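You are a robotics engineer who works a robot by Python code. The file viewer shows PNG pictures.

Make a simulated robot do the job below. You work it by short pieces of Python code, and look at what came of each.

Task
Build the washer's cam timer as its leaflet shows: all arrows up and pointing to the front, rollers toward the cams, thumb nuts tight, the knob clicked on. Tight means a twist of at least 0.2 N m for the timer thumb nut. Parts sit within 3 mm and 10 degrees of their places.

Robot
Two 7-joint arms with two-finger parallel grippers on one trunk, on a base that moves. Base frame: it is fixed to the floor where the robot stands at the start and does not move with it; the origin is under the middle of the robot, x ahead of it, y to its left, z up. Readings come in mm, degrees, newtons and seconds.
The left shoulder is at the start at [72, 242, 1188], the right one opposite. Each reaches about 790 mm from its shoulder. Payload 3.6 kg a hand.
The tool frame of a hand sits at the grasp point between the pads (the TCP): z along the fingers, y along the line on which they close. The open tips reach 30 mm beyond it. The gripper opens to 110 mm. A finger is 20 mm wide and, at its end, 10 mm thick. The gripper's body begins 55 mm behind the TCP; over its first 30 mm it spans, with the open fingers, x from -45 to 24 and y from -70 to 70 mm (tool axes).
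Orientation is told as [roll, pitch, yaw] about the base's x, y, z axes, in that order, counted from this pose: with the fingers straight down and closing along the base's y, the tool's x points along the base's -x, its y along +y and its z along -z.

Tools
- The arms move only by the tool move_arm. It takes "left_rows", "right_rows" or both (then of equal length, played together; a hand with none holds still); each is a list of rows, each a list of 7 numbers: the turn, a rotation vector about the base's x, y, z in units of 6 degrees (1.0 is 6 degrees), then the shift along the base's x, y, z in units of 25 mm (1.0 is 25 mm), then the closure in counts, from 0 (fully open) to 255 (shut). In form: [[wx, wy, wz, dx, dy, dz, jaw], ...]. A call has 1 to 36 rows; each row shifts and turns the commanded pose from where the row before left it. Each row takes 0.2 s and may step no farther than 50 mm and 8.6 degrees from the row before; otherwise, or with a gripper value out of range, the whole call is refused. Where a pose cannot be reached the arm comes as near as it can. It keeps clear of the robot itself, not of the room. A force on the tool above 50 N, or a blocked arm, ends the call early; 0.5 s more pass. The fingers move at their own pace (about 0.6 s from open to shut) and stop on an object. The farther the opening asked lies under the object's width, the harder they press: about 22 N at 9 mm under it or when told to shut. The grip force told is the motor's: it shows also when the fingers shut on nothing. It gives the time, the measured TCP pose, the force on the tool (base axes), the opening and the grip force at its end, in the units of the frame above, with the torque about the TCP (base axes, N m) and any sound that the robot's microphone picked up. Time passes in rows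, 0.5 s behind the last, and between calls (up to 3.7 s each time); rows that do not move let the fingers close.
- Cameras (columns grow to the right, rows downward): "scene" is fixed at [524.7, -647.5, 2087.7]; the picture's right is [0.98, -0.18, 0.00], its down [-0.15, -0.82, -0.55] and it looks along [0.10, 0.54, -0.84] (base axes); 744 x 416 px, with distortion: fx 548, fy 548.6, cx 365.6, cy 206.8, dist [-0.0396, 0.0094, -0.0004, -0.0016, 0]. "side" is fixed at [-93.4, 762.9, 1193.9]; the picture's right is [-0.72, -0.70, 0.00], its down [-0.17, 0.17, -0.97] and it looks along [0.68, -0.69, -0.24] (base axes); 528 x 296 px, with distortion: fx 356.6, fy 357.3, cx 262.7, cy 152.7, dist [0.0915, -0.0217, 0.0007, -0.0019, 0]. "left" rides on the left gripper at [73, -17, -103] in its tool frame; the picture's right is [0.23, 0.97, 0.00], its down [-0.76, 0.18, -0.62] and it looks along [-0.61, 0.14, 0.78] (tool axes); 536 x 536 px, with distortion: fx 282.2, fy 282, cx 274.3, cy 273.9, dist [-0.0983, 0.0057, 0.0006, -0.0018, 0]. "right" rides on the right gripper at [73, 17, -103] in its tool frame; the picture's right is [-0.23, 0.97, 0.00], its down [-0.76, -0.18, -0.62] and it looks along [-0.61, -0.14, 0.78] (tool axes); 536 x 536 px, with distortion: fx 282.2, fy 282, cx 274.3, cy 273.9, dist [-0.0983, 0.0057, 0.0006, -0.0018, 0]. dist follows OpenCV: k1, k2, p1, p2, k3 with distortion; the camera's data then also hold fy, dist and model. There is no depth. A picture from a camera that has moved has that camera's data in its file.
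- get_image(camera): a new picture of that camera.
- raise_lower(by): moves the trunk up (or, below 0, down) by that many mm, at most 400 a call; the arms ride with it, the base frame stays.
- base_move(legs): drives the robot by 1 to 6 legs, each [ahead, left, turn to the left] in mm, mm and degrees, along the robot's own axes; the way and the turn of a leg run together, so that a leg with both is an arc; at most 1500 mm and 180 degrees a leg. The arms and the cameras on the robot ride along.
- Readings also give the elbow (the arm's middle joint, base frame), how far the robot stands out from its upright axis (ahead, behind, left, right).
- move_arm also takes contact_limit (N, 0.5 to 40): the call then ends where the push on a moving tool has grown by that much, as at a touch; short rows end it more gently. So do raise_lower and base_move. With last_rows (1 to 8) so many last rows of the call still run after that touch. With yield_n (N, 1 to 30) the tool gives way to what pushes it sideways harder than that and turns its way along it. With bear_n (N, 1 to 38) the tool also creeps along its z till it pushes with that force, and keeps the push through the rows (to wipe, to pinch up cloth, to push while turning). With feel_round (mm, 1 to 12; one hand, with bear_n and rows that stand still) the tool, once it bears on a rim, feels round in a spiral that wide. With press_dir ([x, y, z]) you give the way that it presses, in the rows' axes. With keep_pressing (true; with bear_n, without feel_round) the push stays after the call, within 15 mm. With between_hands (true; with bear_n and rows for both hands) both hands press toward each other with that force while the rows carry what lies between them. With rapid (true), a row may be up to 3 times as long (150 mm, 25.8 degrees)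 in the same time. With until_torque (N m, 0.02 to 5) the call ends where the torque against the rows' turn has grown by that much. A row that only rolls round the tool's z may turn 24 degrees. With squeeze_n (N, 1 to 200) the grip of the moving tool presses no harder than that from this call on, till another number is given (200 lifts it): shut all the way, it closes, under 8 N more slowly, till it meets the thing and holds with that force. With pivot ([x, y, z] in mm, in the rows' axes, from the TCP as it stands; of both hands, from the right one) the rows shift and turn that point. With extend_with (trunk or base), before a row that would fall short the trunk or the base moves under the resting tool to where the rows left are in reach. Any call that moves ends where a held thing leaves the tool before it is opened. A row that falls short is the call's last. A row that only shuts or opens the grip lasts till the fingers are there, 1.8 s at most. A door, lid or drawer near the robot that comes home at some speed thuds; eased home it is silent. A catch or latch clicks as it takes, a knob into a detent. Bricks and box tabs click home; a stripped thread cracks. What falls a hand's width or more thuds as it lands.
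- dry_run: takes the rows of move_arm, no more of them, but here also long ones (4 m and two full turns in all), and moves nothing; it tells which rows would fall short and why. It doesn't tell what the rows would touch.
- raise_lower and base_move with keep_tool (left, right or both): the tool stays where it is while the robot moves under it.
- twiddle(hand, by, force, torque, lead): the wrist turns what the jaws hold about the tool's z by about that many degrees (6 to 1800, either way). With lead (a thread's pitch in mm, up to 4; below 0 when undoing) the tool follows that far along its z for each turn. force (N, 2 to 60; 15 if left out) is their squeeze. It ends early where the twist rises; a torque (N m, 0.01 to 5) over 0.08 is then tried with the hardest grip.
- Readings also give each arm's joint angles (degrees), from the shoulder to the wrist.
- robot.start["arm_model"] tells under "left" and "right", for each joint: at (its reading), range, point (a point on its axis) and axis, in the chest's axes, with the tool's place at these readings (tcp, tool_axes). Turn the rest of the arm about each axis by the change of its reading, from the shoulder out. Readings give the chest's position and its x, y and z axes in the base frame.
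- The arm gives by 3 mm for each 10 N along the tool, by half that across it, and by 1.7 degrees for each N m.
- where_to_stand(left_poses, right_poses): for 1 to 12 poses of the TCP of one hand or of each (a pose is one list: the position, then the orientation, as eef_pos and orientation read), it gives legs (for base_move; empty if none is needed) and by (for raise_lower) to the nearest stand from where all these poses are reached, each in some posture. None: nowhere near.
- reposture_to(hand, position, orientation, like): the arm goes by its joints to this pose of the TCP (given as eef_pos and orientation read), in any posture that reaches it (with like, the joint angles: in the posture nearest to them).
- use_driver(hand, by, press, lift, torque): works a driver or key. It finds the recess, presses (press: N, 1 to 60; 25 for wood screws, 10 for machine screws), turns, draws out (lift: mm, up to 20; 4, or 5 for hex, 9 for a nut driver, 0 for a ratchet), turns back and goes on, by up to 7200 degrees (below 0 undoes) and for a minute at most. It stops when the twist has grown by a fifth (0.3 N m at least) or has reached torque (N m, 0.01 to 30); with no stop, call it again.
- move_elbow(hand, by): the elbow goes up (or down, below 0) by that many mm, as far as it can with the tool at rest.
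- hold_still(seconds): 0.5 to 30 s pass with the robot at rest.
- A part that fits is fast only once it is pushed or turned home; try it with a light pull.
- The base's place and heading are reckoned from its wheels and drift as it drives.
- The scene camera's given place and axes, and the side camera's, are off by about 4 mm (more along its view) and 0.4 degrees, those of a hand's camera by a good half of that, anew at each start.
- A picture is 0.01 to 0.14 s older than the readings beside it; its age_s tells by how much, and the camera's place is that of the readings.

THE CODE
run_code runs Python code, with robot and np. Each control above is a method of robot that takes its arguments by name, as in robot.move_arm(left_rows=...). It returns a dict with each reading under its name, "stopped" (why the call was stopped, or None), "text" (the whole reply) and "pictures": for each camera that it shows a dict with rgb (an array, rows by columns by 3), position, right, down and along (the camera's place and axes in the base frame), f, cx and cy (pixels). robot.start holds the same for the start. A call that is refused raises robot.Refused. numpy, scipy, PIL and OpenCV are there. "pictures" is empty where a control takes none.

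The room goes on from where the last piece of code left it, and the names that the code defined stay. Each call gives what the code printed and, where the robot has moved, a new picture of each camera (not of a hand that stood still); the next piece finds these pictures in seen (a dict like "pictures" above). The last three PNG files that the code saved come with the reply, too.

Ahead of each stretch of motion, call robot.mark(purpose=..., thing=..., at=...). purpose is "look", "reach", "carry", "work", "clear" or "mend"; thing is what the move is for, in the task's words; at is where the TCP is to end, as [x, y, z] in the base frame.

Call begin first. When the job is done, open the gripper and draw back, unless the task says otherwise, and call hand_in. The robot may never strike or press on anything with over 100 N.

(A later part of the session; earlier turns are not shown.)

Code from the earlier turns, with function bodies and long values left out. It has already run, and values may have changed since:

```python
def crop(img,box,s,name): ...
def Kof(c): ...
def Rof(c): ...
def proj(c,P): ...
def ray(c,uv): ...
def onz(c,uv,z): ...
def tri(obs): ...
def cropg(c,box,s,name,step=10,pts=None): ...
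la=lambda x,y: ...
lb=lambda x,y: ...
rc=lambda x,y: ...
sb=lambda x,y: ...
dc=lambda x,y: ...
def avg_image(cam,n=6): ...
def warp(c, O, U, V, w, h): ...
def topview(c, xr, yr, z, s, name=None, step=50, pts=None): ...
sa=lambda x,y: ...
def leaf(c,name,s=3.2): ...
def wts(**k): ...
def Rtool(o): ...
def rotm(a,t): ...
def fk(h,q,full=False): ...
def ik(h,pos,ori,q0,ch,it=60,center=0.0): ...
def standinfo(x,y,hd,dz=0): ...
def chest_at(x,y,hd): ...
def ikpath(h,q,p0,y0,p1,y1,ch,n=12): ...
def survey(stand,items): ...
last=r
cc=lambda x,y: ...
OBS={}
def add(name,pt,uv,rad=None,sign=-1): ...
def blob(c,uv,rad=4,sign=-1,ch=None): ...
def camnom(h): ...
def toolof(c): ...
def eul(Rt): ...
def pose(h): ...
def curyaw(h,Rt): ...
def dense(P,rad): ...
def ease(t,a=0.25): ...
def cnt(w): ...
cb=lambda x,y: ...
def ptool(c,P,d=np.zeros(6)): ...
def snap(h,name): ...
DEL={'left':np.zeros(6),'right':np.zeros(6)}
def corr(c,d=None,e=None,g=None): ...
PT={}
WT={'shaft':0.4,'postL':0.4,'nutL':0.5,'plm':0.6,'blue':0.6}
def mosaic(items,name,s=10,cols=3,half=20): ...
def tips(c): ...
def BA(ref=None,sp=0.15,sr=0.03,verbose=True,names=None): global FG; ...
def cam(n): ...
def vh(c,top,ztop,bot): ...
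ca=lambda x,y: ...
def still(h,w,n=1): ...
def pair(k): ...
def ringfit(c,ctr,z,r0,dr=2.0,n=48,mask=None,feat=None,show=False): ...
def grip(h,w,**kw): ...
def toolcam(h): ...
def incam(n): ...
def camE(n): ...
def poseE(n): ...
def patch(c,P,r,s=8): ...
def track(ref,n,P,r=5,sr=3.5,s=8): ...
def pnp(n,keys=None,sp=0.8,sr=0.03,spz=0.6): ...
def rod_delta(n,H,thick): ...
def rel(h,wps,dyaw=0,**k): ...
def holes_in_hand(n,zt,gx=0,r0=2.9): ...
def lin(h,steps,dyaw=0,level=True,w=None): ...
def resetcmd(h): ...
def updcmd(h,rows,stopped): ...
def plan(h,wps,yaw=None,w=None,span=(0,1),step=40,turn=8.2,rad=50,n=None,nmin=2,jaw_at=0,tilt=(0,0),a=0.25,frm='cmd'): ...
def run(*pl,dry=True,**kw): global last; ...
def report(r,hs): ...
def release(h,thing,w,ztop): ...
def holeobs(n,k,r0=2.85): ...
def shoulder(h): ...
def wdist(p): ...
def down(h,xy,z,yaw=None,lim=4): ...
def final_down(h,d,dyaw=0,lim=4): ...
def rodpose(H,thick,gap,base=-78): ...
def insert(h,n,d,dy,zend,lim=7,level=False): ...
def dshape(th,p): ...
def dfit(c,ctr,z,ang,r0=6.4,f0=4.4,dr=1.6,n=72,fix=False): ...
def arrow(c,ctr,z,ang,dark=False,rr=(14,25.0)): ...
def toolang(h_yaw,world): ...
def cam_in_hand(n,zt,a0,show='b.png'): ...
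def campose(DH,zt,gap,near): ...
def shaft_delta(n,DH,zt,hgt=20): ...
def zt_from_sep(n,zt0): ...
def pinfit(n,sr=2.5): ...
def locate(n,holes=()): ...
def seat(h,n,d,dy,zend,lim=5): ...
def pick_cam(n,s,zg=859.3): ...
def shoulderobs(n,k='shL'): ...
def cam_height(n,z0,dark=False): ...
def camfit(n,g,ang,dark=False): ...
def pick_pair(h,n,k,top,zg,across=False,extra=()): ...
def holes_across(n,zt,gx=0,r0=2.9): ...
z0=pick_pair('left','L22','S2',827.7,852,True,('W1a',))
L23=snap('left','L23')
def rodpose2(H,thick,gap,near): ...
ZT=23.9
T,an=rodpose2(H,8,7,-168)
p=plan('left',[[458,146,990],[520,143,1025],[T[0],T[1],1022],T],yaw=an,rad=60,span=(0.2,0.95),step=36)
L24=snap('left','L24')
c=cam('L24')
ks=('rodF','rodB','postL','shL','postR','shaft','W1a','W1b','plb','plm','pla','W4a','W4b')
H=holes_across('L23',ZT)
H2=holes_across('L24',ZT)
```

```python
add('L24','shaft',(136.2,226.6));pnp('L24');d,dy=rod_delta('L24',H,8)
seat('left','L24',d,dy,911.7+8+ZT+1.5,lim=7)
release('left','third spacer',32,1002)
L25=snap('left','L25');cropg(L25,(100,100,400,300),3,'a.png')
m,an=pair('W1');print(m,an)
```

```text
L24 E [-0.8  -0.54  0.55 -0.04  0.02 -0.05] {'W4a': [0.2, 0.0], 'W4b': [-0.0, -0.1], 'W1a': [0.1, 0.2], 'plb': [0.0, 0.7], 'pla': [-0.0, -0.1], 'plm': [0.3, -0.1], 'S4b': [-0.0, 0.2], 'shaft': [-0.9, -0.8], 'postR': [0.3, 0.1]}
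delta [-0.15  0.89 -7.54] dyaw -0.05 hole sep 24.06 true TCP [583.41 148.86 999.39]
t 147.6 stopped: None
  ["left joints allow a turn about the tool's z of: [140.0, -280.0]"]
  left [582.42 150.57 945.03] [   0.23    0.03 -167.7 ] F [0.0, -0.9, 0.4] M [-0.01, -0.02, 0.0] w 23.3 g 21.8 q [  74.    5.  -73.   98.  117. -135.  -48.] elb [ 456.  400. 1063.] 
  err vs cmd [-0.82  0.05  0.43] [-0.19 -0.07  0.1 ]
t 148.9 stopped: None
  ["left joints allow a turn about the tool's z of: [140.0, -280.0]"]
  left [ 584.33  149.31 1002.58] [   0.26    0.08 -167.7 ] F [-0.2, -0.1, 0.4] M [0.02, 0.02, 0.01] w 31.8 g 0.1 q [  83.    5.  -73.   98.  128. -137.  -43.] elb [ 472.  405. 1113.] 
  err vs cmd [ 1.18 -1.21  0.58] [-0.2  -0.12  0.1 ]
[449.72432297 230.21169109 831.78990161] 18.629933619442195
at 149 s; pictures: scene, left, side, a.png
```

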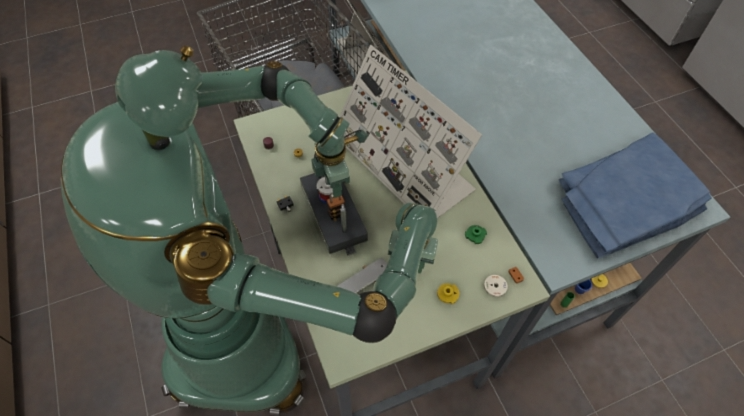

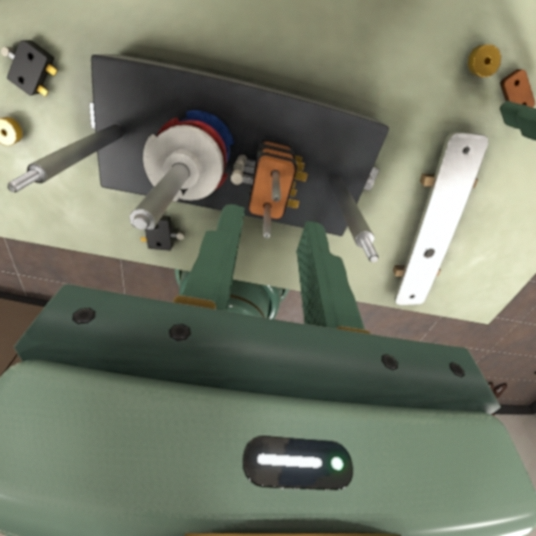

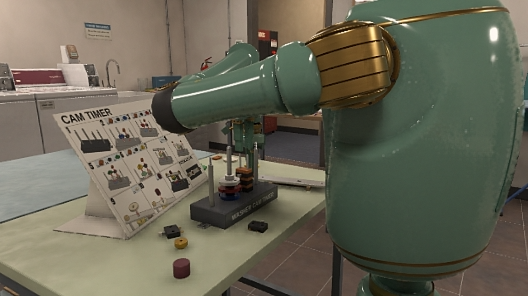

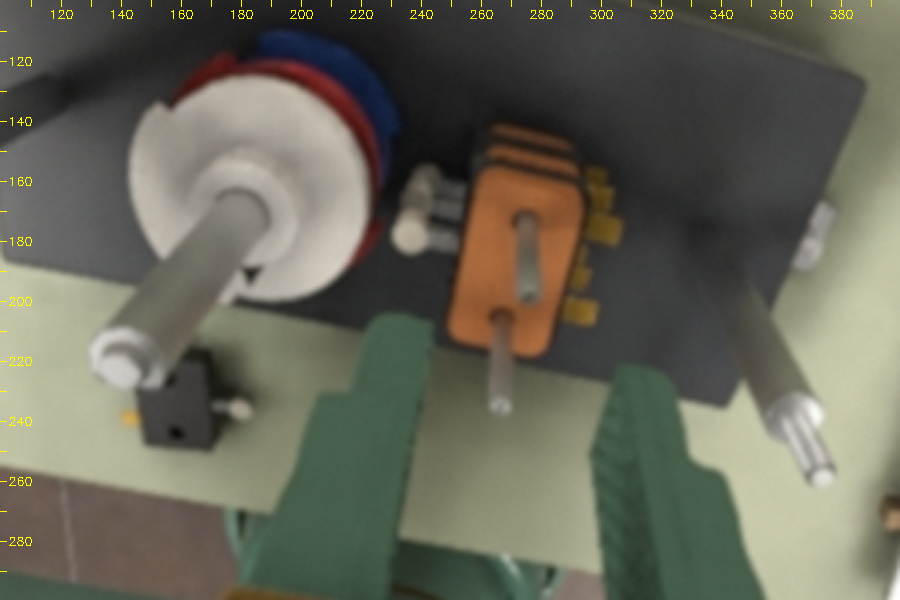

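```python
add('L25','rodB',(275.5,197.5),3,1);add('L25','rodF',(266.3,234.3),3,1);add('L25','shaft',(140.3,222.3));WT[('L25','shaft')]=0.5;add('L25','postR',(372.8,258));WT[('L25','postR')]=0.6
for k in ('W4a','W4b','W1a'): holeobs('L25',k)
robot.mark(purpose='reach',thing='fourth switch',at=[m[0],m[1],870])
p=plan('left',[[510,160,1018],[m[0],m[1],985],[m[0],m[1],870]],yaw=an-270,w=56,rad=70,span=(0.03,0.9),step=38,jaw_at=0.3)
print(p['n'],wdist(p),np.c_[p['P'],p['Y']].round(0).tolist())
run(p);L26=snap('left','L26');cropg(L26,(180,140,380,320),3,'b.png')
```

```text
14 (291, 437) [[583.0, 150.0, 1002.0, -168.0], [580.0, 151.0, 1003.0, -169.0], [569.0, 152.0, 1005.0, -173.0], [551.0, 155.0, 1009.0, -181.0], [528.0, 162.0, 1011.0, -189.0], [505.0, 173.0, 1010.0, -197.0], [486.0, 189.0, 1004.0, -205.0], [470.0, 206.0, 994.0, -214.0], [459.0, 219.0, 976.0, -222.0], [453.0, 227.0, 953.0, -230.0], [450.0, 230.0, 927.0, -238.0], [450.0, 230.0, 903.0, -246.0], [450.0, 230.0, 885.0, -251.0], [450.0, 230.0, 874.0, -251.0], [450.0, 230.0, 870.0, -251.0]]
t 152.2 stopped: None
  ["left joints allow a turn about the tool's z of: [60.0, -300.0]"]
  left [448.89 230.48 869.33] [  0.15  -0.06 108.9 ] F [-0.4, -0.6, -0.1] M [0.0, -0.03, -0.05] w 55.7 g 0.0 q [  53.   27.  -74.  130.  107. -139. -123.] elb [352. 492. 986.] 
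  err vs cmd [-0.84  0.27 -0.67] [0.01 0.16 0.27]
at 152 s; pictures: scene, left, side, b.png
```

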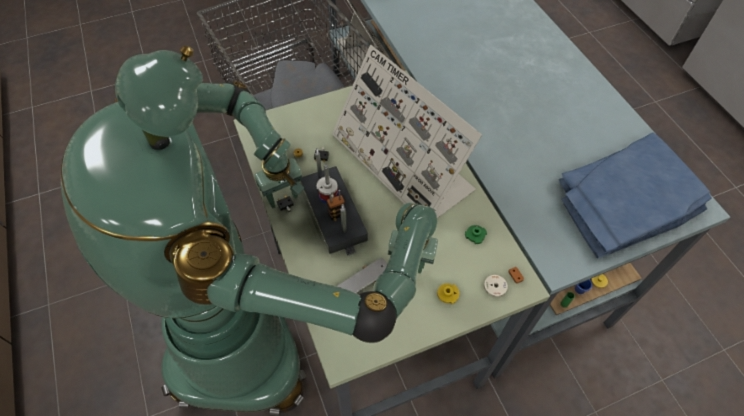

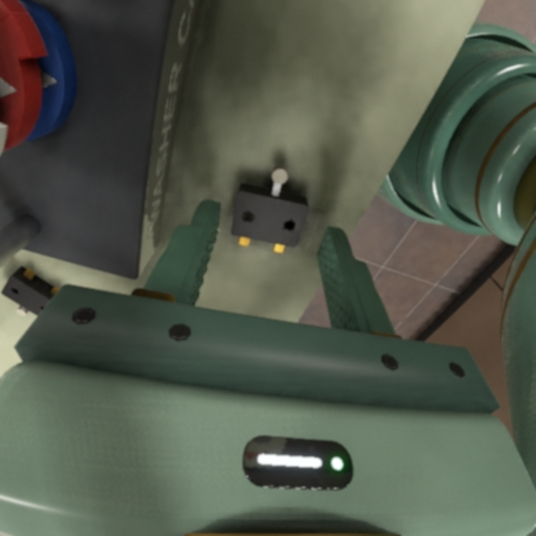

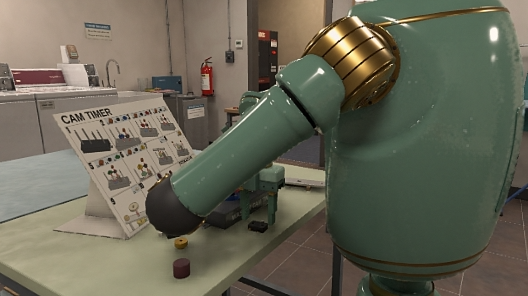

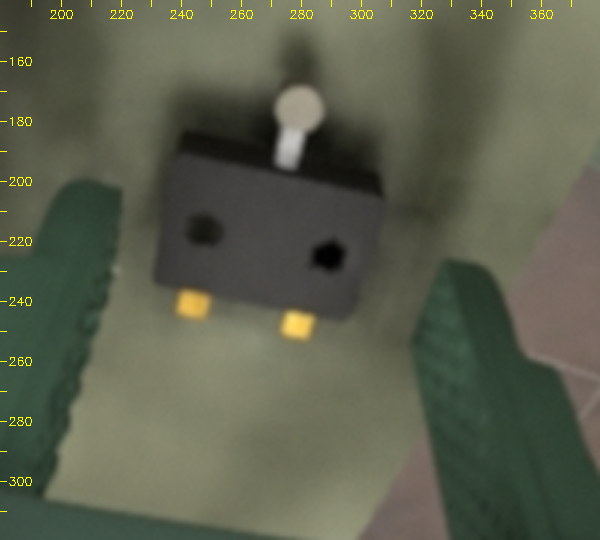

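```python
z0=pick_pair('left','L26','W1',831.7,853)
for k in ('W1a','W1b'): del OBS[('L26',k)]
L27=snap('left','L27');ZT=z0
H,z1=zt_from_sep('L27',z0);print(H.round(2),z0,z1)
T,an=rodpose(H,12,7);print(T,an)
robot.mark(purpose='carry',thing='fourth switch',at=[T[0],T[1],954])
p=plan('left',[[450,230,1000],[510,160,1024],[T[0],T[1],1022],T],yaw=an,rad=70,span=(0.1,0.99),step=36,turn=8.45)
print(p['n'],wdist(p),np.c_[p['P'],p['Y']].round(0).tolist())
```

```text
L26 E [-0.93 -0.24  0.3  -0.    0.   -0.  ] {'W1a': [0.1, 0.3], 'W1b': [-0.1, -0.3]}
t 153.5 stopped: None
  ["left joints allow a turn about the tool's z of: [50.0, -300.0]"]
  left [451.01 231.04 853.88] [  0.12  -0.19 108.42] F [0.7, -1.0, -0.9] M [0.02, -0.01, 0.01] w 55.7 g 0.0 q [  50.   27.  -73.  128.  103. -138. -128.] elb [340. 486. 975.] 
  err vs cmd [-0.39  0.82  0.58] [0.14 0.15 0.03]
t 154.1 stopped: None
  ["left joints allow a turn about the tool's z of: [50.0, -300.0]"]
  left [451.44 231.13 853.5 ] [  0.15  -0.2  108.42] F [-0.4, -0.4, 0.0] M [0.01, 0.03, 0.01] w 39.5 g 21.9 q [  50.   27.  -73.  127.  103. -138. -128.] elb [340. 486. 975.] [0.16, 0.07, -0.06]
  err vs cmd [0.09 0.82 0.13] [0.12 0.17 0.03]
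[[ -0.53 -11.97  21.76]
 [ -0.47  12.13  21.76]] 21.757492765032225 21.231632260638406
[ 583.92207966  150.21871752 1000.70197714] -77.85030962621262
28 (289, 438) [[451.0, 230.0, 853.0, -252.0], [451.0, 230.0, 854.0, -252.0], [451.0, 230.0, 858.0, -252.0], [451.0, 230.0, 863.0, -252.0], [451.0, 230.0, 870.0, -250.0], [451.0, 230.0, 880.0, -246.0], [451.0, 230.0, 891.0, -240.0], [451.0, 230.0, 905.0, -232.0], [451.0, 230.0, 920.0, -224.0], [451.0, 230.0, 935.0, -216.0], [451.0, 229.0, 949.0, -208.0], [453.0, 227.0, 964.0, -200.0], [455.0, 224.0, 978.0, -191.0], [460.0, 219.0, 991.0, -183.0], [466.0, 211.0, 1002.0, -175.0], [475.0, 201.0, 1009.0, -167.0], [484.0, 191.0, 1013.0, -159.0], [494.0, 181.0, 1017.0, -150.0], [505.0, 172.0, 1020.0, -142.0], [518.0, 164.0, 1022.0, -134.0], [532.0, 159.0, 1023.0, -126.0], [546.0, 155.0, 1023.0, -118.0], [559.0, 153.0, 1022.0, -109.0], [571.0, 152.0, 1020.0, -101.0], [579.0, 151.0, 1016.0, -93.0], [583.0, 150.0, 1010.0, -86.0], [584.0, 150.0, 1005.0, -81.0], [584.0, 150.0, 1002.0, -78.0], [584.0, 150.0, 1001.0, -78.0]]
at 154 s; pictures: scene, left, side
```

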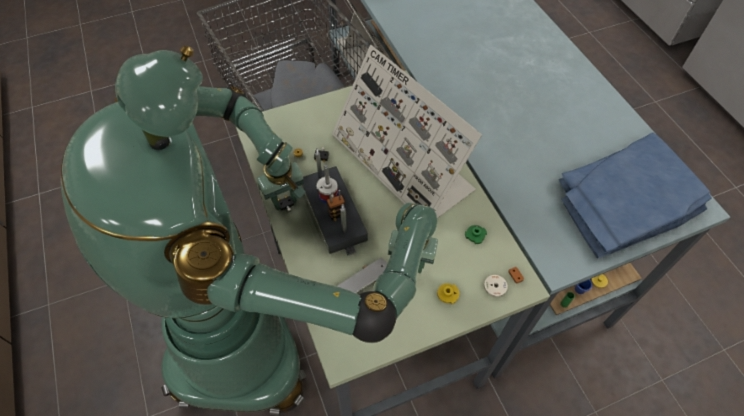

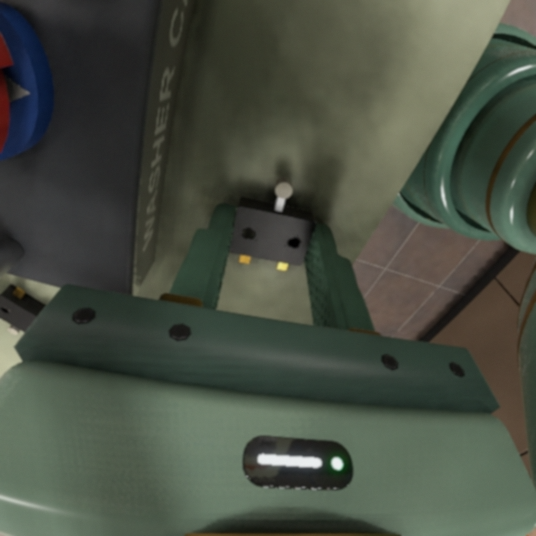

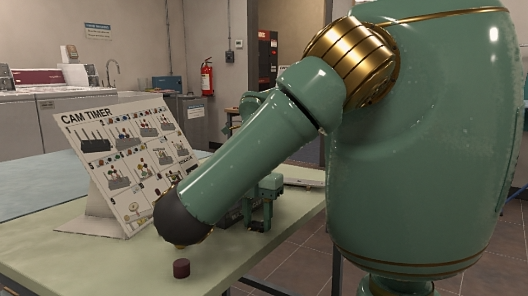

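```python
run(p);L28=snap('left','L28');cropg(L28,(170,60,400,320),3,'a.png')
add('L28','plb',proj(cam('L28'),PT['plb'])[0],4)
locate('L28');H2=holes_in_hand('L28',ZT,H[0,0]);print(H2.round(2));d,dy=rod_delta('L28',H2,12)
```

```text
t 160.0 stopped: None
  ["left joints allow a turn about the tool's z of: [230.0, -190.0]"]
  left [ 583.73  151.7  1001.02] [  0.08   0.08 -77.98] F [0.0, 0.7, -0.1] M [-0.02, 0.02, 0.01] w 39.5 g 22.0 q [ 105.    7.  -97.   98.  127. -100.   28.] elb [ 479.  415. 1221.] 
  err vs cmd [-0.19  1.48  0.32] [ 0.09 -0.06 -0.13]
pin [0.41 1.16] 0.49
L28 E [-0.43 -1.14  0.19 -0.   -0.   -0.  ] {'plb': [-0.0, 0.1], 'shaft': [-0.0, 0.0]}
[[ -0.44 -12.05  21.76]
 [ -0.5   12.07  21.76]]
delta [ 0.66 -0.41 -7.51] dyaw 0.26 hole sep 24.11 true TCP [ 583.3   150.56 1001.21]
at 160 s; pictures: scene, left, side, a.png
```

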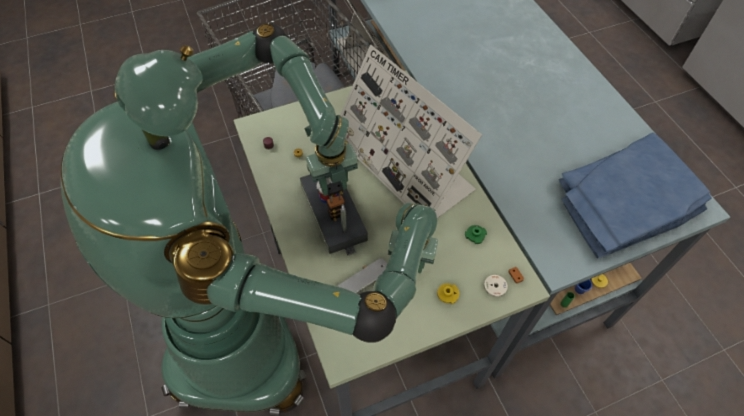

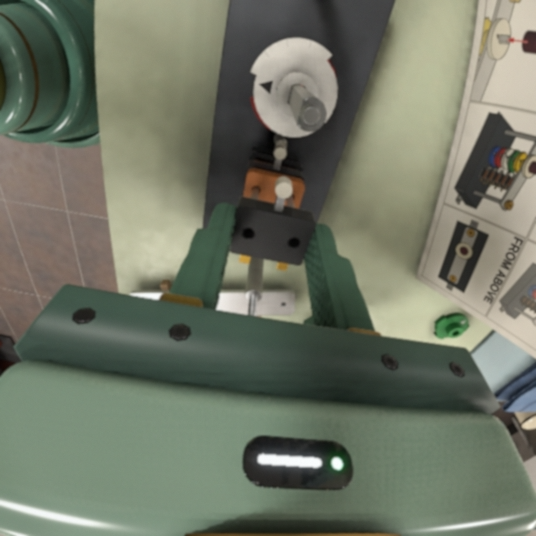

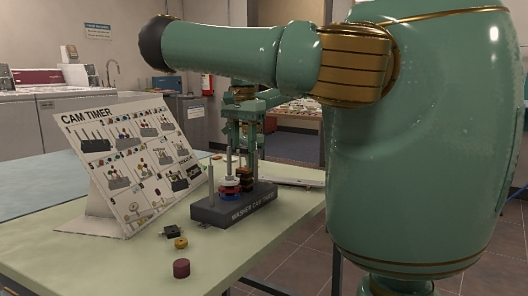

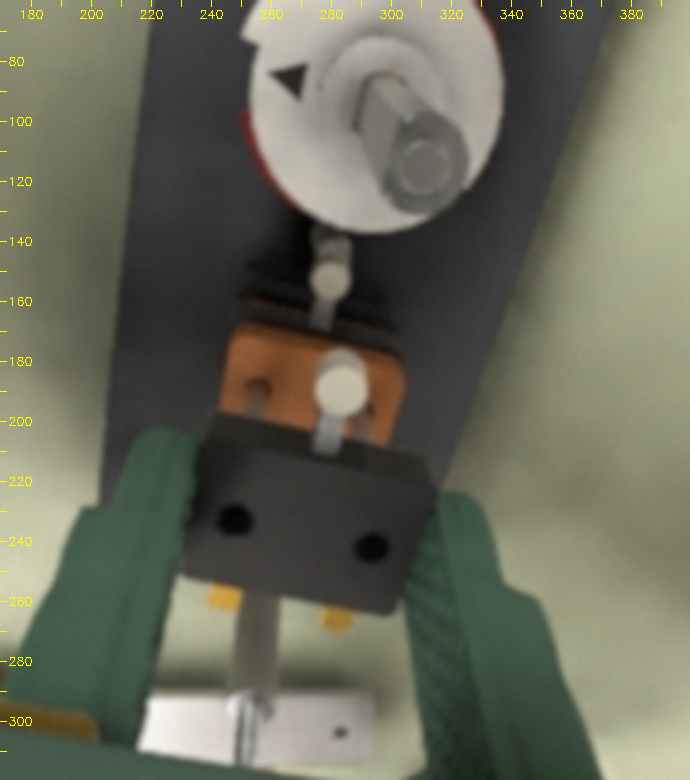

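```python
seat('left','L28',d,dy,919.7+12+ZT+1.5,lim=7)
release('left','fourth switch',52,1035)
L29=snap('left','L29');cropg(L29,(170,60,400,320),3,'a.png')
robot.mark(purpose='clear',thing='fourth switch',at=[545,400,1040])
p=plan('left',[[572,210,1048],[545,400,1040]],yaw=-100,w=57,rad=100,step=44);print(p['n'],wdist(p))
run(p);L30=snap('left','L30')
Sx=robot.get_image(camera='scene')['pictures']['scene'];cropg(Sx,(140,270,380,416),5,'b.png')
for uv in ((303,392),(300,375),(298,350),(275,410),(165,390),(165,365)): print(uv,[(z,(onz(Sx,uv,z)[:2]-[178,70]).round(0).tolist()) for z in (60,150)])
```

```text
t 163.1 stopped: None
  ["left joints allow a turn about the tool's z of: [230.0, -190.0]"]
  left [585.18 150.13 955.22] [ -0.04   0.06 -77.6 ] F [-0.2, -0.4, 0.1] M [-0.03, 0.02, 0.03] w 39.5 g 22.1 q [100.   6. -99.  97. 120. -97.  27.] elb [ 480.  417. 1191.] 
  err vs cmd [0.62 0.16 0.73] [0.04 0.06 0.01]
t 164.8 stopped: None
  ["left joints allow a turn about the tool's z of: [240.0, -180.0]"]
  left [ 585.63  151.   1035.09] [ -0.08  -0.01 -77.6 ] F [0.1, -0.1, 0.0] M [0.02, -0.01, -0.04] w 52.6 g 0.3 q [ 110.    7.  -95.   97.  133. -102.   27.] elb [ 476.  415. 1247.] 
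  err vs cmd [1.   1.01 0.09] [-0.04  0.08  0.  ]
8 (375, 441)
t 166.9 stopped: None
  ["left joints allow a turn about the tool's z of: [190.0, -220.0]"]
  left [ 545.18  401.09 1039.05] [   0.14   -0.16 -100.05] F [0.3, 0.4, 0.1] M [-0.02, -0.03, -0.04] w 56.3 g 0.1 q [ 104.   50.  -88.  115.  134. -115.  -13.] elb [ 331.  596. 1206.] 
  err vs cmd [ 0.18  1.09 -0.95] [-0.18 -0.11 -0.05]
(303, 392) [(60, [218.0, -157.0]), (150, [224.0, -182.0])]
(300, 375) [(60, [214.0, -94.0]), (150, [220.0, -121.0])]
(298, 350) [(60, [218.0, 2.0]), (150, [224.0, -30.0])]
(275, 410) [(60, [112.0, -203.0]), (150, [122.0, -226.0])]
(165, 390) [(60, [-278.0, -62.0]), (150, [-250.0, -91.0])]
(165, 365) [(60, [-279.0, 32.0]), (150, [-252.0, -1.0])]
at 167 s; pictures: scene, left, side, a.png, b.png
```

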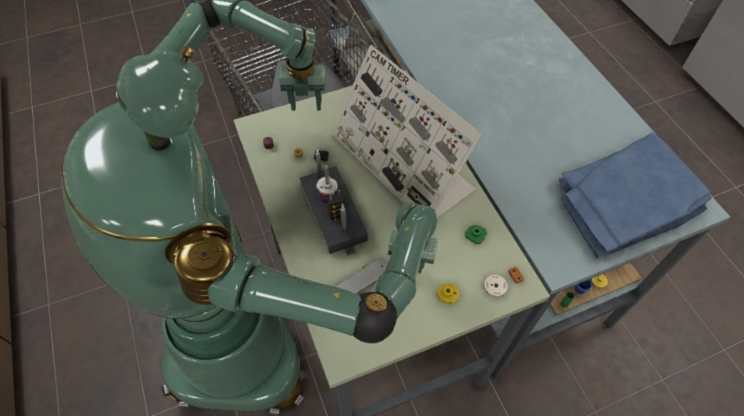

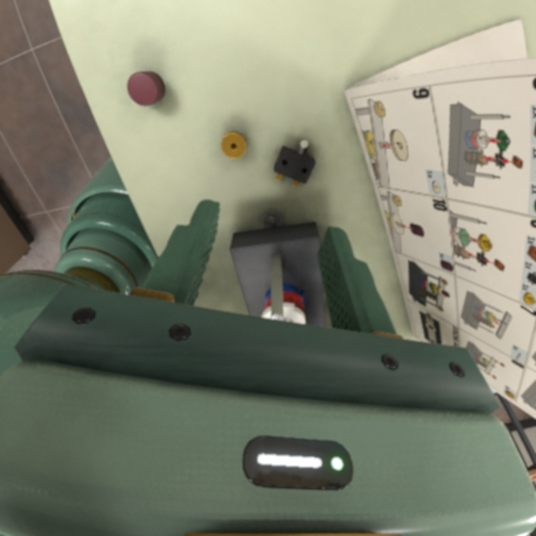

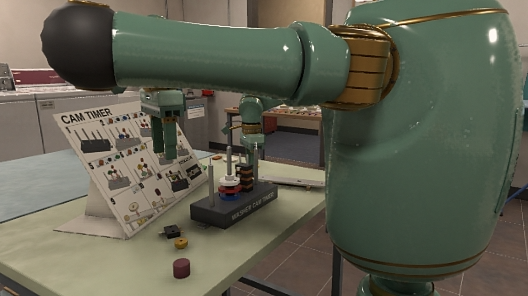

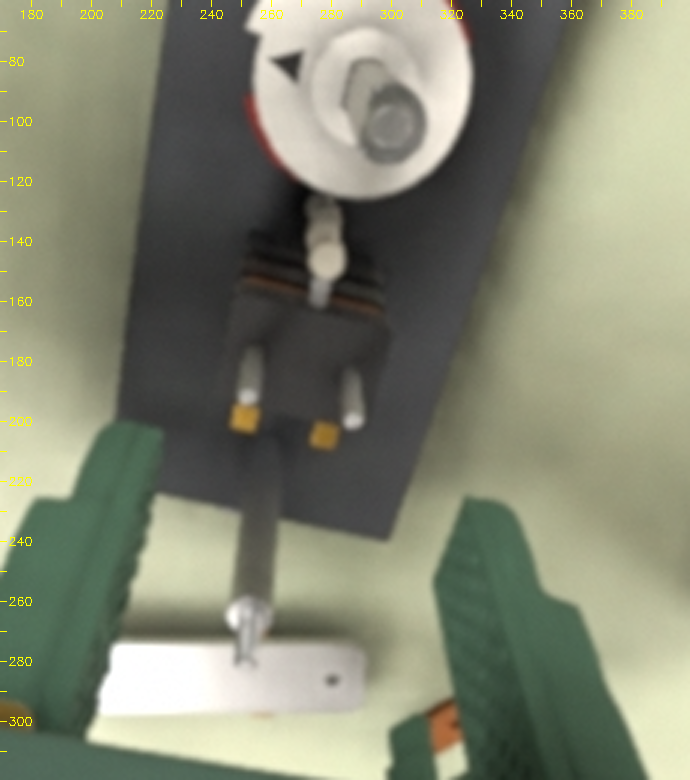

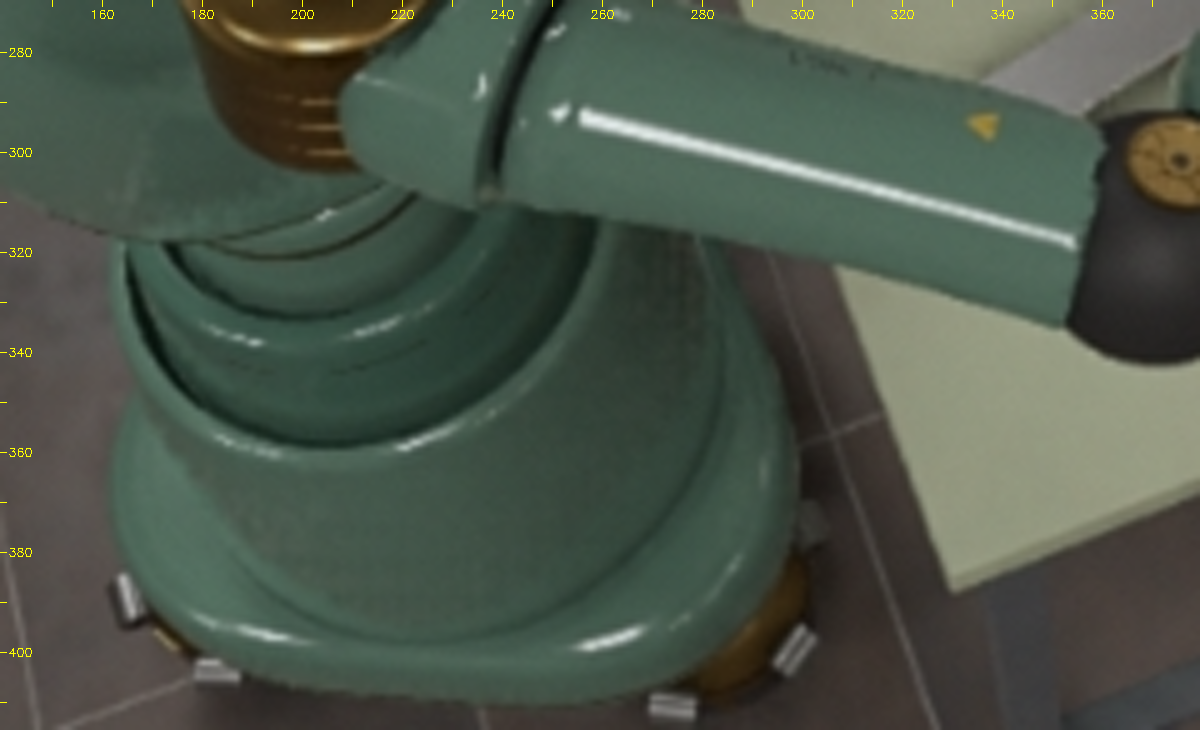

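```python
R26=snap('right','R26')
robot.mark(purpose='reach',thing='fourth spacer',at=[745,-31,852])
add('R26','plb',proj(cam('R26'),PT['plb'])[0],6);WT[('R26','plb')]=0.4
z0=pick_pair('right','R26','S4',827.7,852,True)
R27=snap('right','R27');H=holes_across('R27',z0);sep=np.linalg.norm(H[0]-H[1]);z1=-100.7+(z0+100.7)*24/sep;print(H.round(2),z0,z1)
ZT=(2*z0+z1)/3 if abs(z0-z1)<1.5 else z0;H=holes_across('R27',ZT)
cropg(R27,(200,160,340,300),4,'b.png',pts=proj(incam('R27'),H))
T,an=rodpose2(H,8,7,-168);print(T,an)
robot.mark(purpose='carry',thing='fourth spacer',at=[T[0],T[1],965])
p=plan('right',[[743,-29,970],[660,120,1026],[T[0],T[1],1022],T],yaw=an,rad=80,span=(0.15,0.9),step=40)
print(p['n'],wdist(p),np.c_[p['P'],p['Y']].round(0).tolist())
```

```text
R26 E [ 0.01  1.31  0.09  0.    0.   -0.  ] {'plb': [-0.5, 0.4], 'S4a': [-0.1, -0.1], 'S4b': [0.1, -0.0]}
t 168.4 stopped: None
  ["right joints allow a turn about the tool's z of: [220.0, -150.0]"]
  right [745.78 -31.17 852.65] [  -0.03   -0.03 -113.65] F [-1.0, 0.1, 0.7] M [-0.03, 0.02, -0.03] w 39.8 g 0.1 q [  88.   44. -101.   90. -123.   86.  -27.] elb [ 601. -264. 1139.] 
  err vs cmd [ 0.01 -0.35  0.16] [-0.01  0.03 -0.01]
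t 169.0 stopped: None
  ["right joints allow a turn about the tool's z of: [220.0, -150.0]"]
  right [746.24 -31.19 853.08] [  -0.05   -0.05 -113.65] F [0.7, 0.0, -0.7] M [-0.02, 0.02, 0.0] w 23.4 g 22.2 q [  88.   44. -101.   90. -123.   86.  -27.] elb [ 601. -264. 1139.] [0.12, 0.13, 0.08]
  err vs cmd [ 0.46 -0.33  0.57] [-0.01  0.05 -0.  ]
[[-11.96   0.22  24.88]
 [ 11.95   0.13  24.88]] 24.876776999796334 25.312208280833204
[584.16532164 149.90881961 999.96640514] -168.06001402392874
13 (396, 465) [[746.0, -31.0, 853.0, -114.0], [746.0, -31.0, 858.0, -114.0], [745.0, -30.0, 876.0, -114.0], [744.0, -29.0, 905.0, -116.0], [739.0, -21.0, 941.0, -122.0], [728.0, -1.0, 970.0, -129.0], [712.0, 27.0, 990.0, -135.0], [695.0, 58.0, 1003.0, -142.0], [675.0, 88.0, 1013.0, -149.0], [651.0, 116.0, 1022.0, -155.0], [620.0, 136.0, 1024.0, -162.0], [594.0, 146.0, 1019.0, -167.0], [584.0, 150.0, 1006.0, -168.0], [584.0, 150.0, 1000.0, -168.0]]
at 169 s; pictures: scene, right, side, b.png
```

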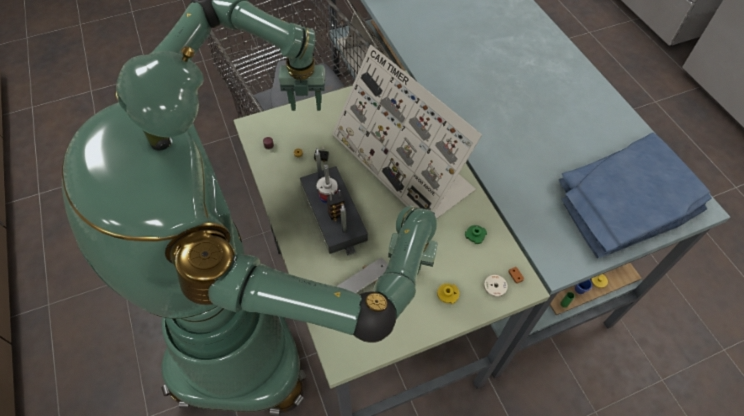

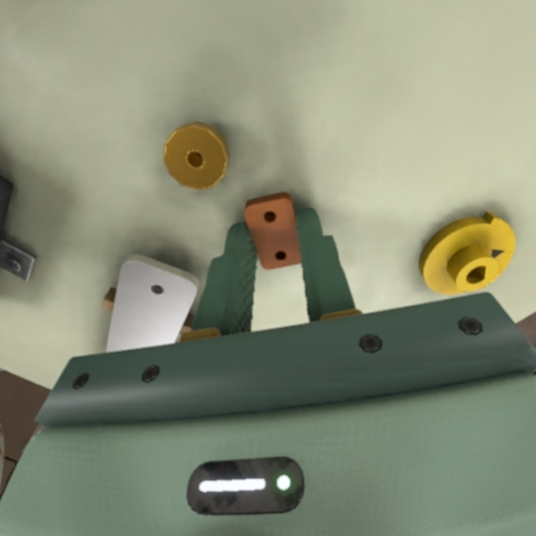

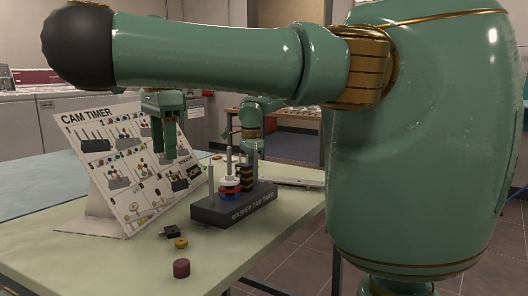

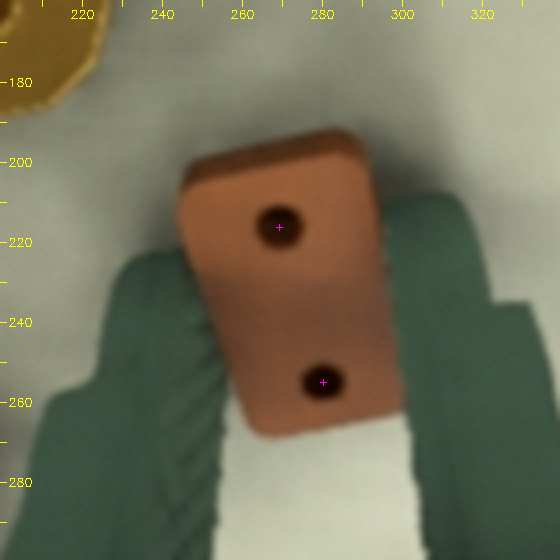

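```python
run(p);R28=snap('right','R28')
c=cam('R28');ks=('rodF','rodB','postL','shL','postR','shaft','plb','plm','pla','W4a','W4b');print({k:proj(c,PT[k])[0].round(1).tolist() for k in ks})
mosaic([(R28,proj(c,PT[k])[0],proj(c,PT[k])[0]) for k in ('shaft','postR','postL','plb','plm','pla')],'a.png',s=12,half=14)
```

```text
t 172.0 stopped: None
  ["right joints allow a turn about the tool's z of: [140.0, -240.0]"]
  right [ 582.62  151.23 1000.49] [   0.11   -0.25 -167.98] F [-0.7, 0.5, 0.2] M [-0.01, 0.01, 0.05] w 23.4 g 22.4 q [  97.   20.  -87.  109. -128.  113.   56.] elb [ 630. -134. 1177.] 
  err vs cmd [-1.55  1.32  0.52] [-0.15  0.22  0.08]
{'rodF': [281.8, 237.6], 'rodB': [271.9, 200.1], 'postL': [62.2, 286.1], 'shL': [77.8, 266.4], 'postR': [396.2, 217.0], 'shaft': [157.3, 277.1], 'plb': [475.4, 47.1], 'plm': [489.6, 175.2], 'pla': [491.7, 229.8], 'W4a': [49.2, 170.8], 'W4b': [52.4, 192.4]}
at 172 s; pictures: scene, right, side, a.png
```

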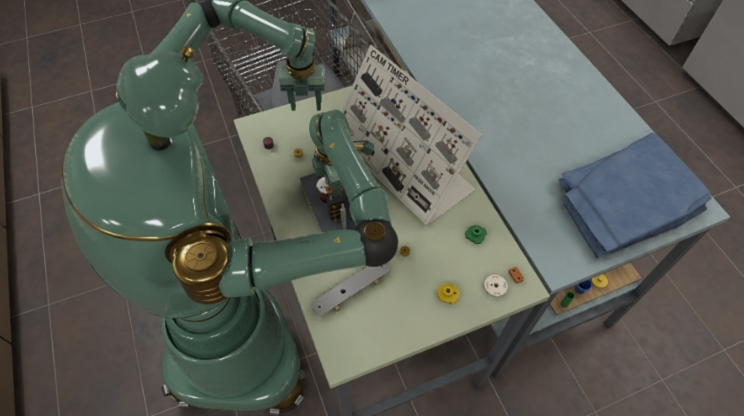

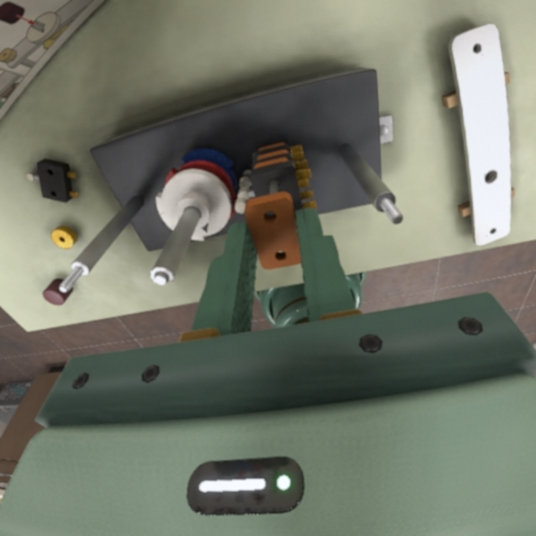

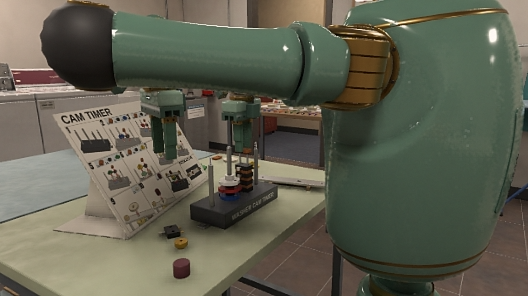

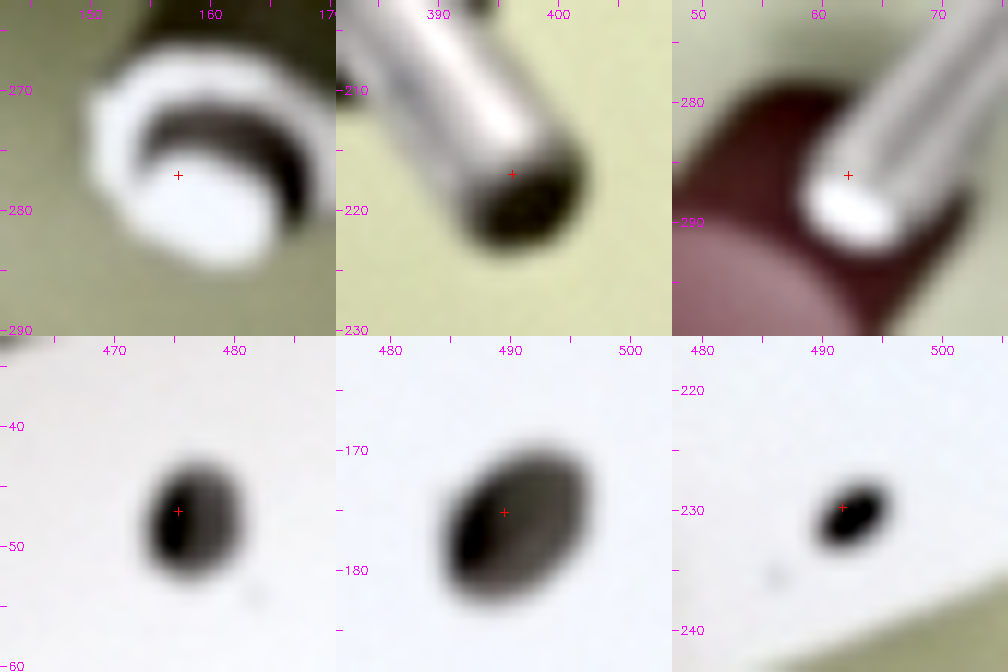

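```python
add('R28','shaft',(159.6,280));WT[('R28','shaft')]=0.6
add('R28','postR',(397.7,219.6));WT[('R28','postR')]=0.6
add('R28','postL',(63.3,289.7));WT[('R28','postL')]=0.4
add('R28','plb',(476.7,47.9));add('R28','plm',(490.5,176.2));add('R28','pla',(492.5,230.5))
for k in ('W4a','W4b'): holeobs('R28',k)
s,e,E=ringfit(cam('R28'),PT['nutL'],833.6,13.2,3);print(s,e)
BA(sp=0.8,sr=0.03,verbose=False);pnp('R28');print({k:PT[k].round(2).tolist() for k in ('shaft','rodF','rodB','postL','shL','postR','pla','plm','plb')},DEL)
H=holes_across('R27',ZT);H2=holes_across('R28',ZT);print(H.round(2),H2.round(2));d,dy=rod_delta('R28',H,8)
```

```text
[503.3679889  398.79459133  12.45126021] 0.31690689257935656
R28 E [ 0.84  0.97 -0.75 -0.    0.02 -0.01] {'shaft': [-0.2, -0.4], 'postR': [0.1, -0.0], 'postL': [-0.3, -1.1], 'plb': [-0.0, 0.2], 'plm': [0.0, -0.0], 'pla': [0.0, 0.1], 'W4a': [-0.1, -0.1], 'W4b': [0.1, 0.3]}
{'shaft': [571.27, 210.44, 992.89], 'rodF': [572.3, 147.17, 960.04], 'rodB': [595.86, 152.34, 960.02], 'postL': [556.31, 278.94, 981.17], 'shL': [556.75, 278.75, 962.0], 'postR': [596.26, 93.34, 982.29], 'pla': [504.71, -96.12, 837.1], 'plm': [568.07, -65.35, 837.27], 'plb': [675.87, -13.18, 837.34]} {'left': array([ 0.85026048,  1.01792492, -1.4705088 , -0.10596568,  0.05987255, -0.09127021]), 'right': array([ 0.64192678, -0.18973343,  1.89332257, -0.13129861, -0.08395268,  0.22076035])}
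[[-12.03   0.17  25.02]
 [ 11.9    0.08  25.02]] [[-12.12   0.1   25.02]
 [ 11.89   0.12  25.02]]
delta [ 0.79 -2.21 -6.68] dyaw 0.15 hole sep 23.93 true TCP [583.46 152.2  999.73]
at 172 s; pictures: none, as the robot has not moved
```

```python
seat('right','R28',d,dy,931.7+8+ZT+1.2,lim=7)
release('right','fourth spacer',32,1035)
R29=snap('right','R29');cropg(R29,(140,100,420,300),3,'a.png')
# far parts, from earlier views
c=camE('R1');print('green',onz(c,(274.3,271.8),839.7),'S5',onz(c,(208.2,289.8),827.7),onz(c,(218.3,289),827.7),'dial',onz(c,(201.7,267.7),826))
topview(c,(900,1050),(-170,90),827,4,'b.png',step=20)
c=camE('R26');s,e,E=ringfit(c,onz(c,(203,144.5),833.6),833.6,13.2,2.5);print('nutR',s,e)
g=onz(c,(463,254.5),839.7);print('yellow',dfit(c,g,839.7,-5,6.2,4.2)[:2],arrow(c,g,827.6,-5,True))
```

```text
t 174.5 stopped: None
  ["right joints allow a turn about the tool's z of: [140.0, -240.0]"]
  right [584.31 149.13 966.9 ] [   0.17   -0.04 -168.01] F [-0.9, 2.2, 0.4] M [0.08, 0.03, -0.05] w 23.4 g 22.0 q [  94.   21.  -90.  109. -130.  110.   57.] elb [ 626. -138. 1161.] 
  err vs cmd [-0.47  1.29  0.69] [-0.16 -0.02 -0.1 ]
t 176.2 stopped: None
  ["right joints allow a turn about the tool's z of: [140.0, -230.0]"]
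  right [ 585.01  147.05 1036.2 ] [   0.08   -0.02 -168.12] F [-0.6, -0.4, -0.1] M [0.01, -0.02, 0.0] w 31.6 g 0.1 q [ 102.   21.  -85.  109. -124.  116.   54.] elb [ 628. -139. 1200.] 
  err vs cmd [ 0.28 -0.94  1.2 ] [-0.05 -0.02 -0.21]
green [942.83456736  42.47157644 839.7       ] S5 [1011.45395398 -105.1759708   827.7       ] [1007.85992892  -81.80381196  827.7       ] dial [ 949.62046512 -113.47924094  826.        ]
nutR [744.1504887   23.32734741  13.18204648] 0.21875734576241612
yellow (array([ 825.58131028, -111.00261337,    6.18685717,  -13.5018338 ,    4.31037278]), np.float64(0.04745161848983219)) (np.float64(-18.01797911008926), np.float64(18.453145379855453))
at 176 s; pictures: scene, right, side, a.png, b.png
```

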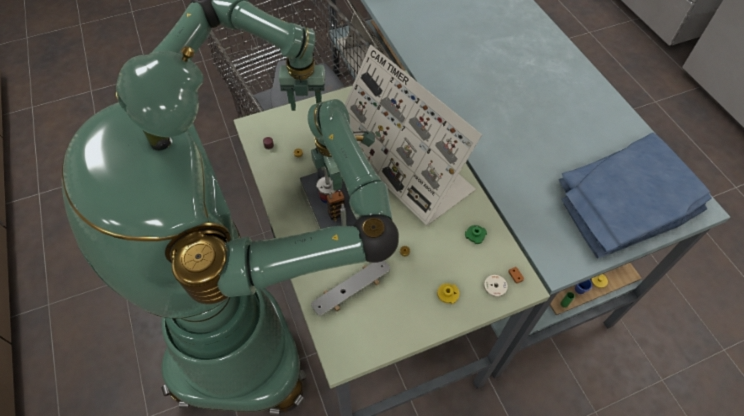

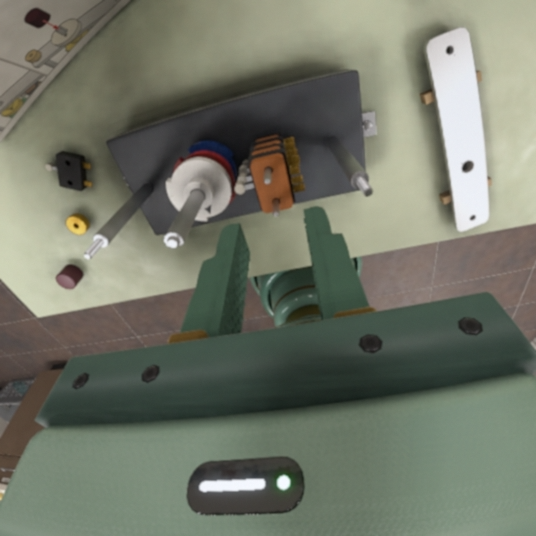

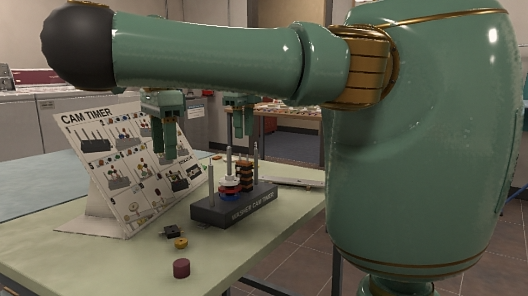

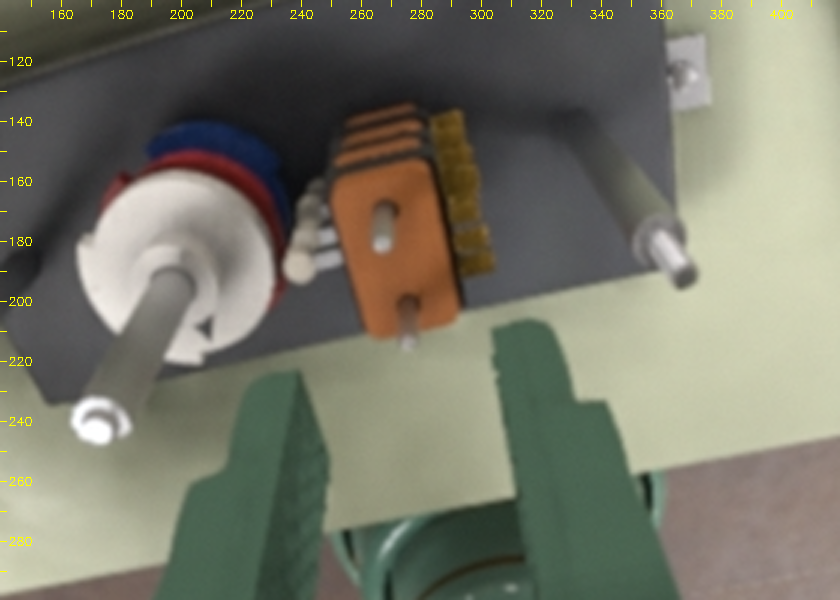

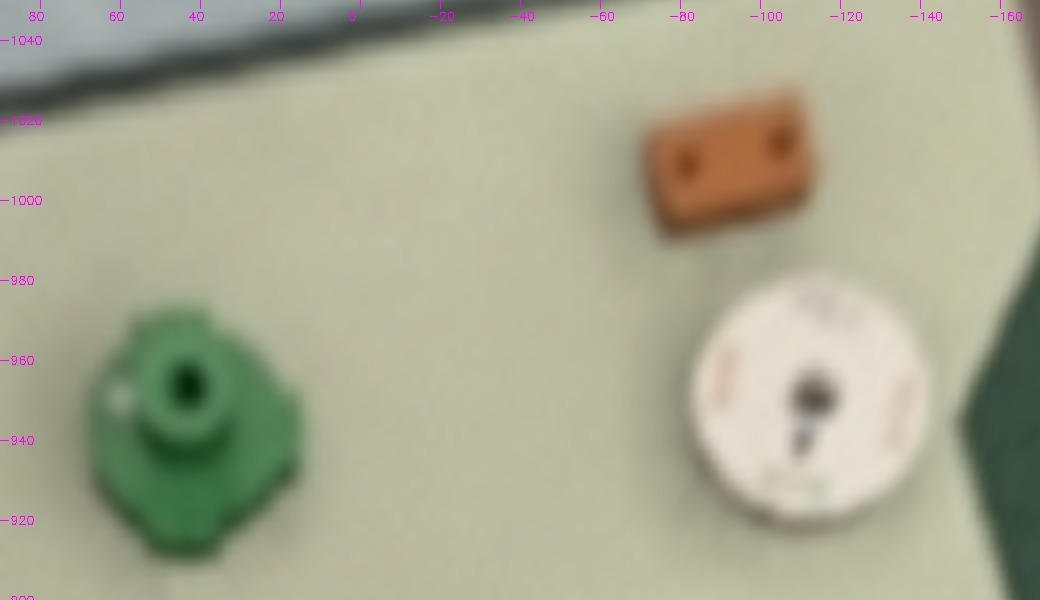

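```python
PA={'green':np.array([942.8,42.5,839.7]),'S5a':np.array([1011.45,-105.2,827.7]),'S5b':np.array([1007.9,-81.8,827.7]),'dial':np.array([949.6,-113.5,826]),'nutR':np.array([744.15,23.3,833.6]),'yellow':np.array([825.6,-111,839.7])}
add('R29','rodB',(266.8,180),3,1);add('R29','shaft',(172,242.5));WT[('R29','shaft')]=0.4;add('R29','postR',(367.3,190.8));WT[('R29','postR')]=0.5
for k in ('W4a','W4b'): holeobs('R29',k);holeobs('L30',k)
pnp('R29');c=camE('L30');s,e,E=ringfit(cam('L30'),PT['nutL'],833.6,13.2,3);OBS[('L30','nutL')]=proj(cam('L30'),[s[0],s[1],833.6])[0];pnp('L30')
robot.mark(purpose='reach',thing='green cam',at=[585,147,1036])
last=robot.base_move(legs=[[-18.5,-136.4,29.8]],keep_tool='both')
print(last['text'])
STAND=2
for h in ('left','right'): resetcmd(h);print(pose(h)[0],eul(pose(h)[1]))
R30=snap('right','R30');L31=snap('left','L31')
```

```text
R29 E [-0.43  0.65  0.15  0.    0.01  0.02] {'rodB': [-0.2, -0.8], 'shaft': [-0.3, 0.3], 'postR': [0.3, 0.9], 'W4a': [0.4, 0.3], 'W4b': [-0.2, 0.2]}
L30 E [-0.11 -0.46 -0.03 -0.    0.    0.  ] {'W4a': [-0.1, -0.2], 'W4b': [0.1, 0.1], 'nutL': [0.0, 0.6]}
time: 181.0
left_eef_pos: [536.2, 406.7, 1038.7]
left_orientation: [0.1, -0.3, -99.4]
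left_ft_force: [0.1, 0.5, 0.8]
left_moment: [0.0, 0.0, -0.03]
left_width: 56.3
left_grasp_force: 0.0
left_joint angles: [99.0, 20.7, -82.4, 80.6, 130.7, -120.6, -44.8]
left_elbow: [252.7, 443.8, 1191.9]
right_eef_pos: [580.5, 156.0, 1036.2]
right_orientation: [0.2, -0.3, -167.3]
right_ft_force: [-0.1, 0.4, -0.1]
right_moment: [0.0, 0.0, 0.01]
right_width: 31.6
right_grasp_force: 0.1
right_joint angles: [98.0, 34.7, -81.2, 121.2, -126.9, 120.5, 79.4]
right_elbow: [754.0, -72.9, 1185.5]
trunk travel left (down, up): [-300.0, 463.0]
robot x, y, heading: [227.6, -51.5, 46.6]
stands out: [619.0, 303.0, 394.0, 460.0]
chest position: [267.0, -12.5, 1186.7]
chest axes: [[0.68, 0.7181, -0.1477], [-0.7261, 0.6876, 0.0001], [0.1016, 0.1072, 0.989]]
stops so far: 1, the hardest at 68 N
[ 538.13715333  408.70754272 1039.10723166] [  0.09945889  -0.2950457  -99.46367359]
[ 580.91984616  155.05997466 1034.90539643] [   0.11052443   -0.18643629 -167.08018817]
at 181 s; pictures: scene, right, left, side
```

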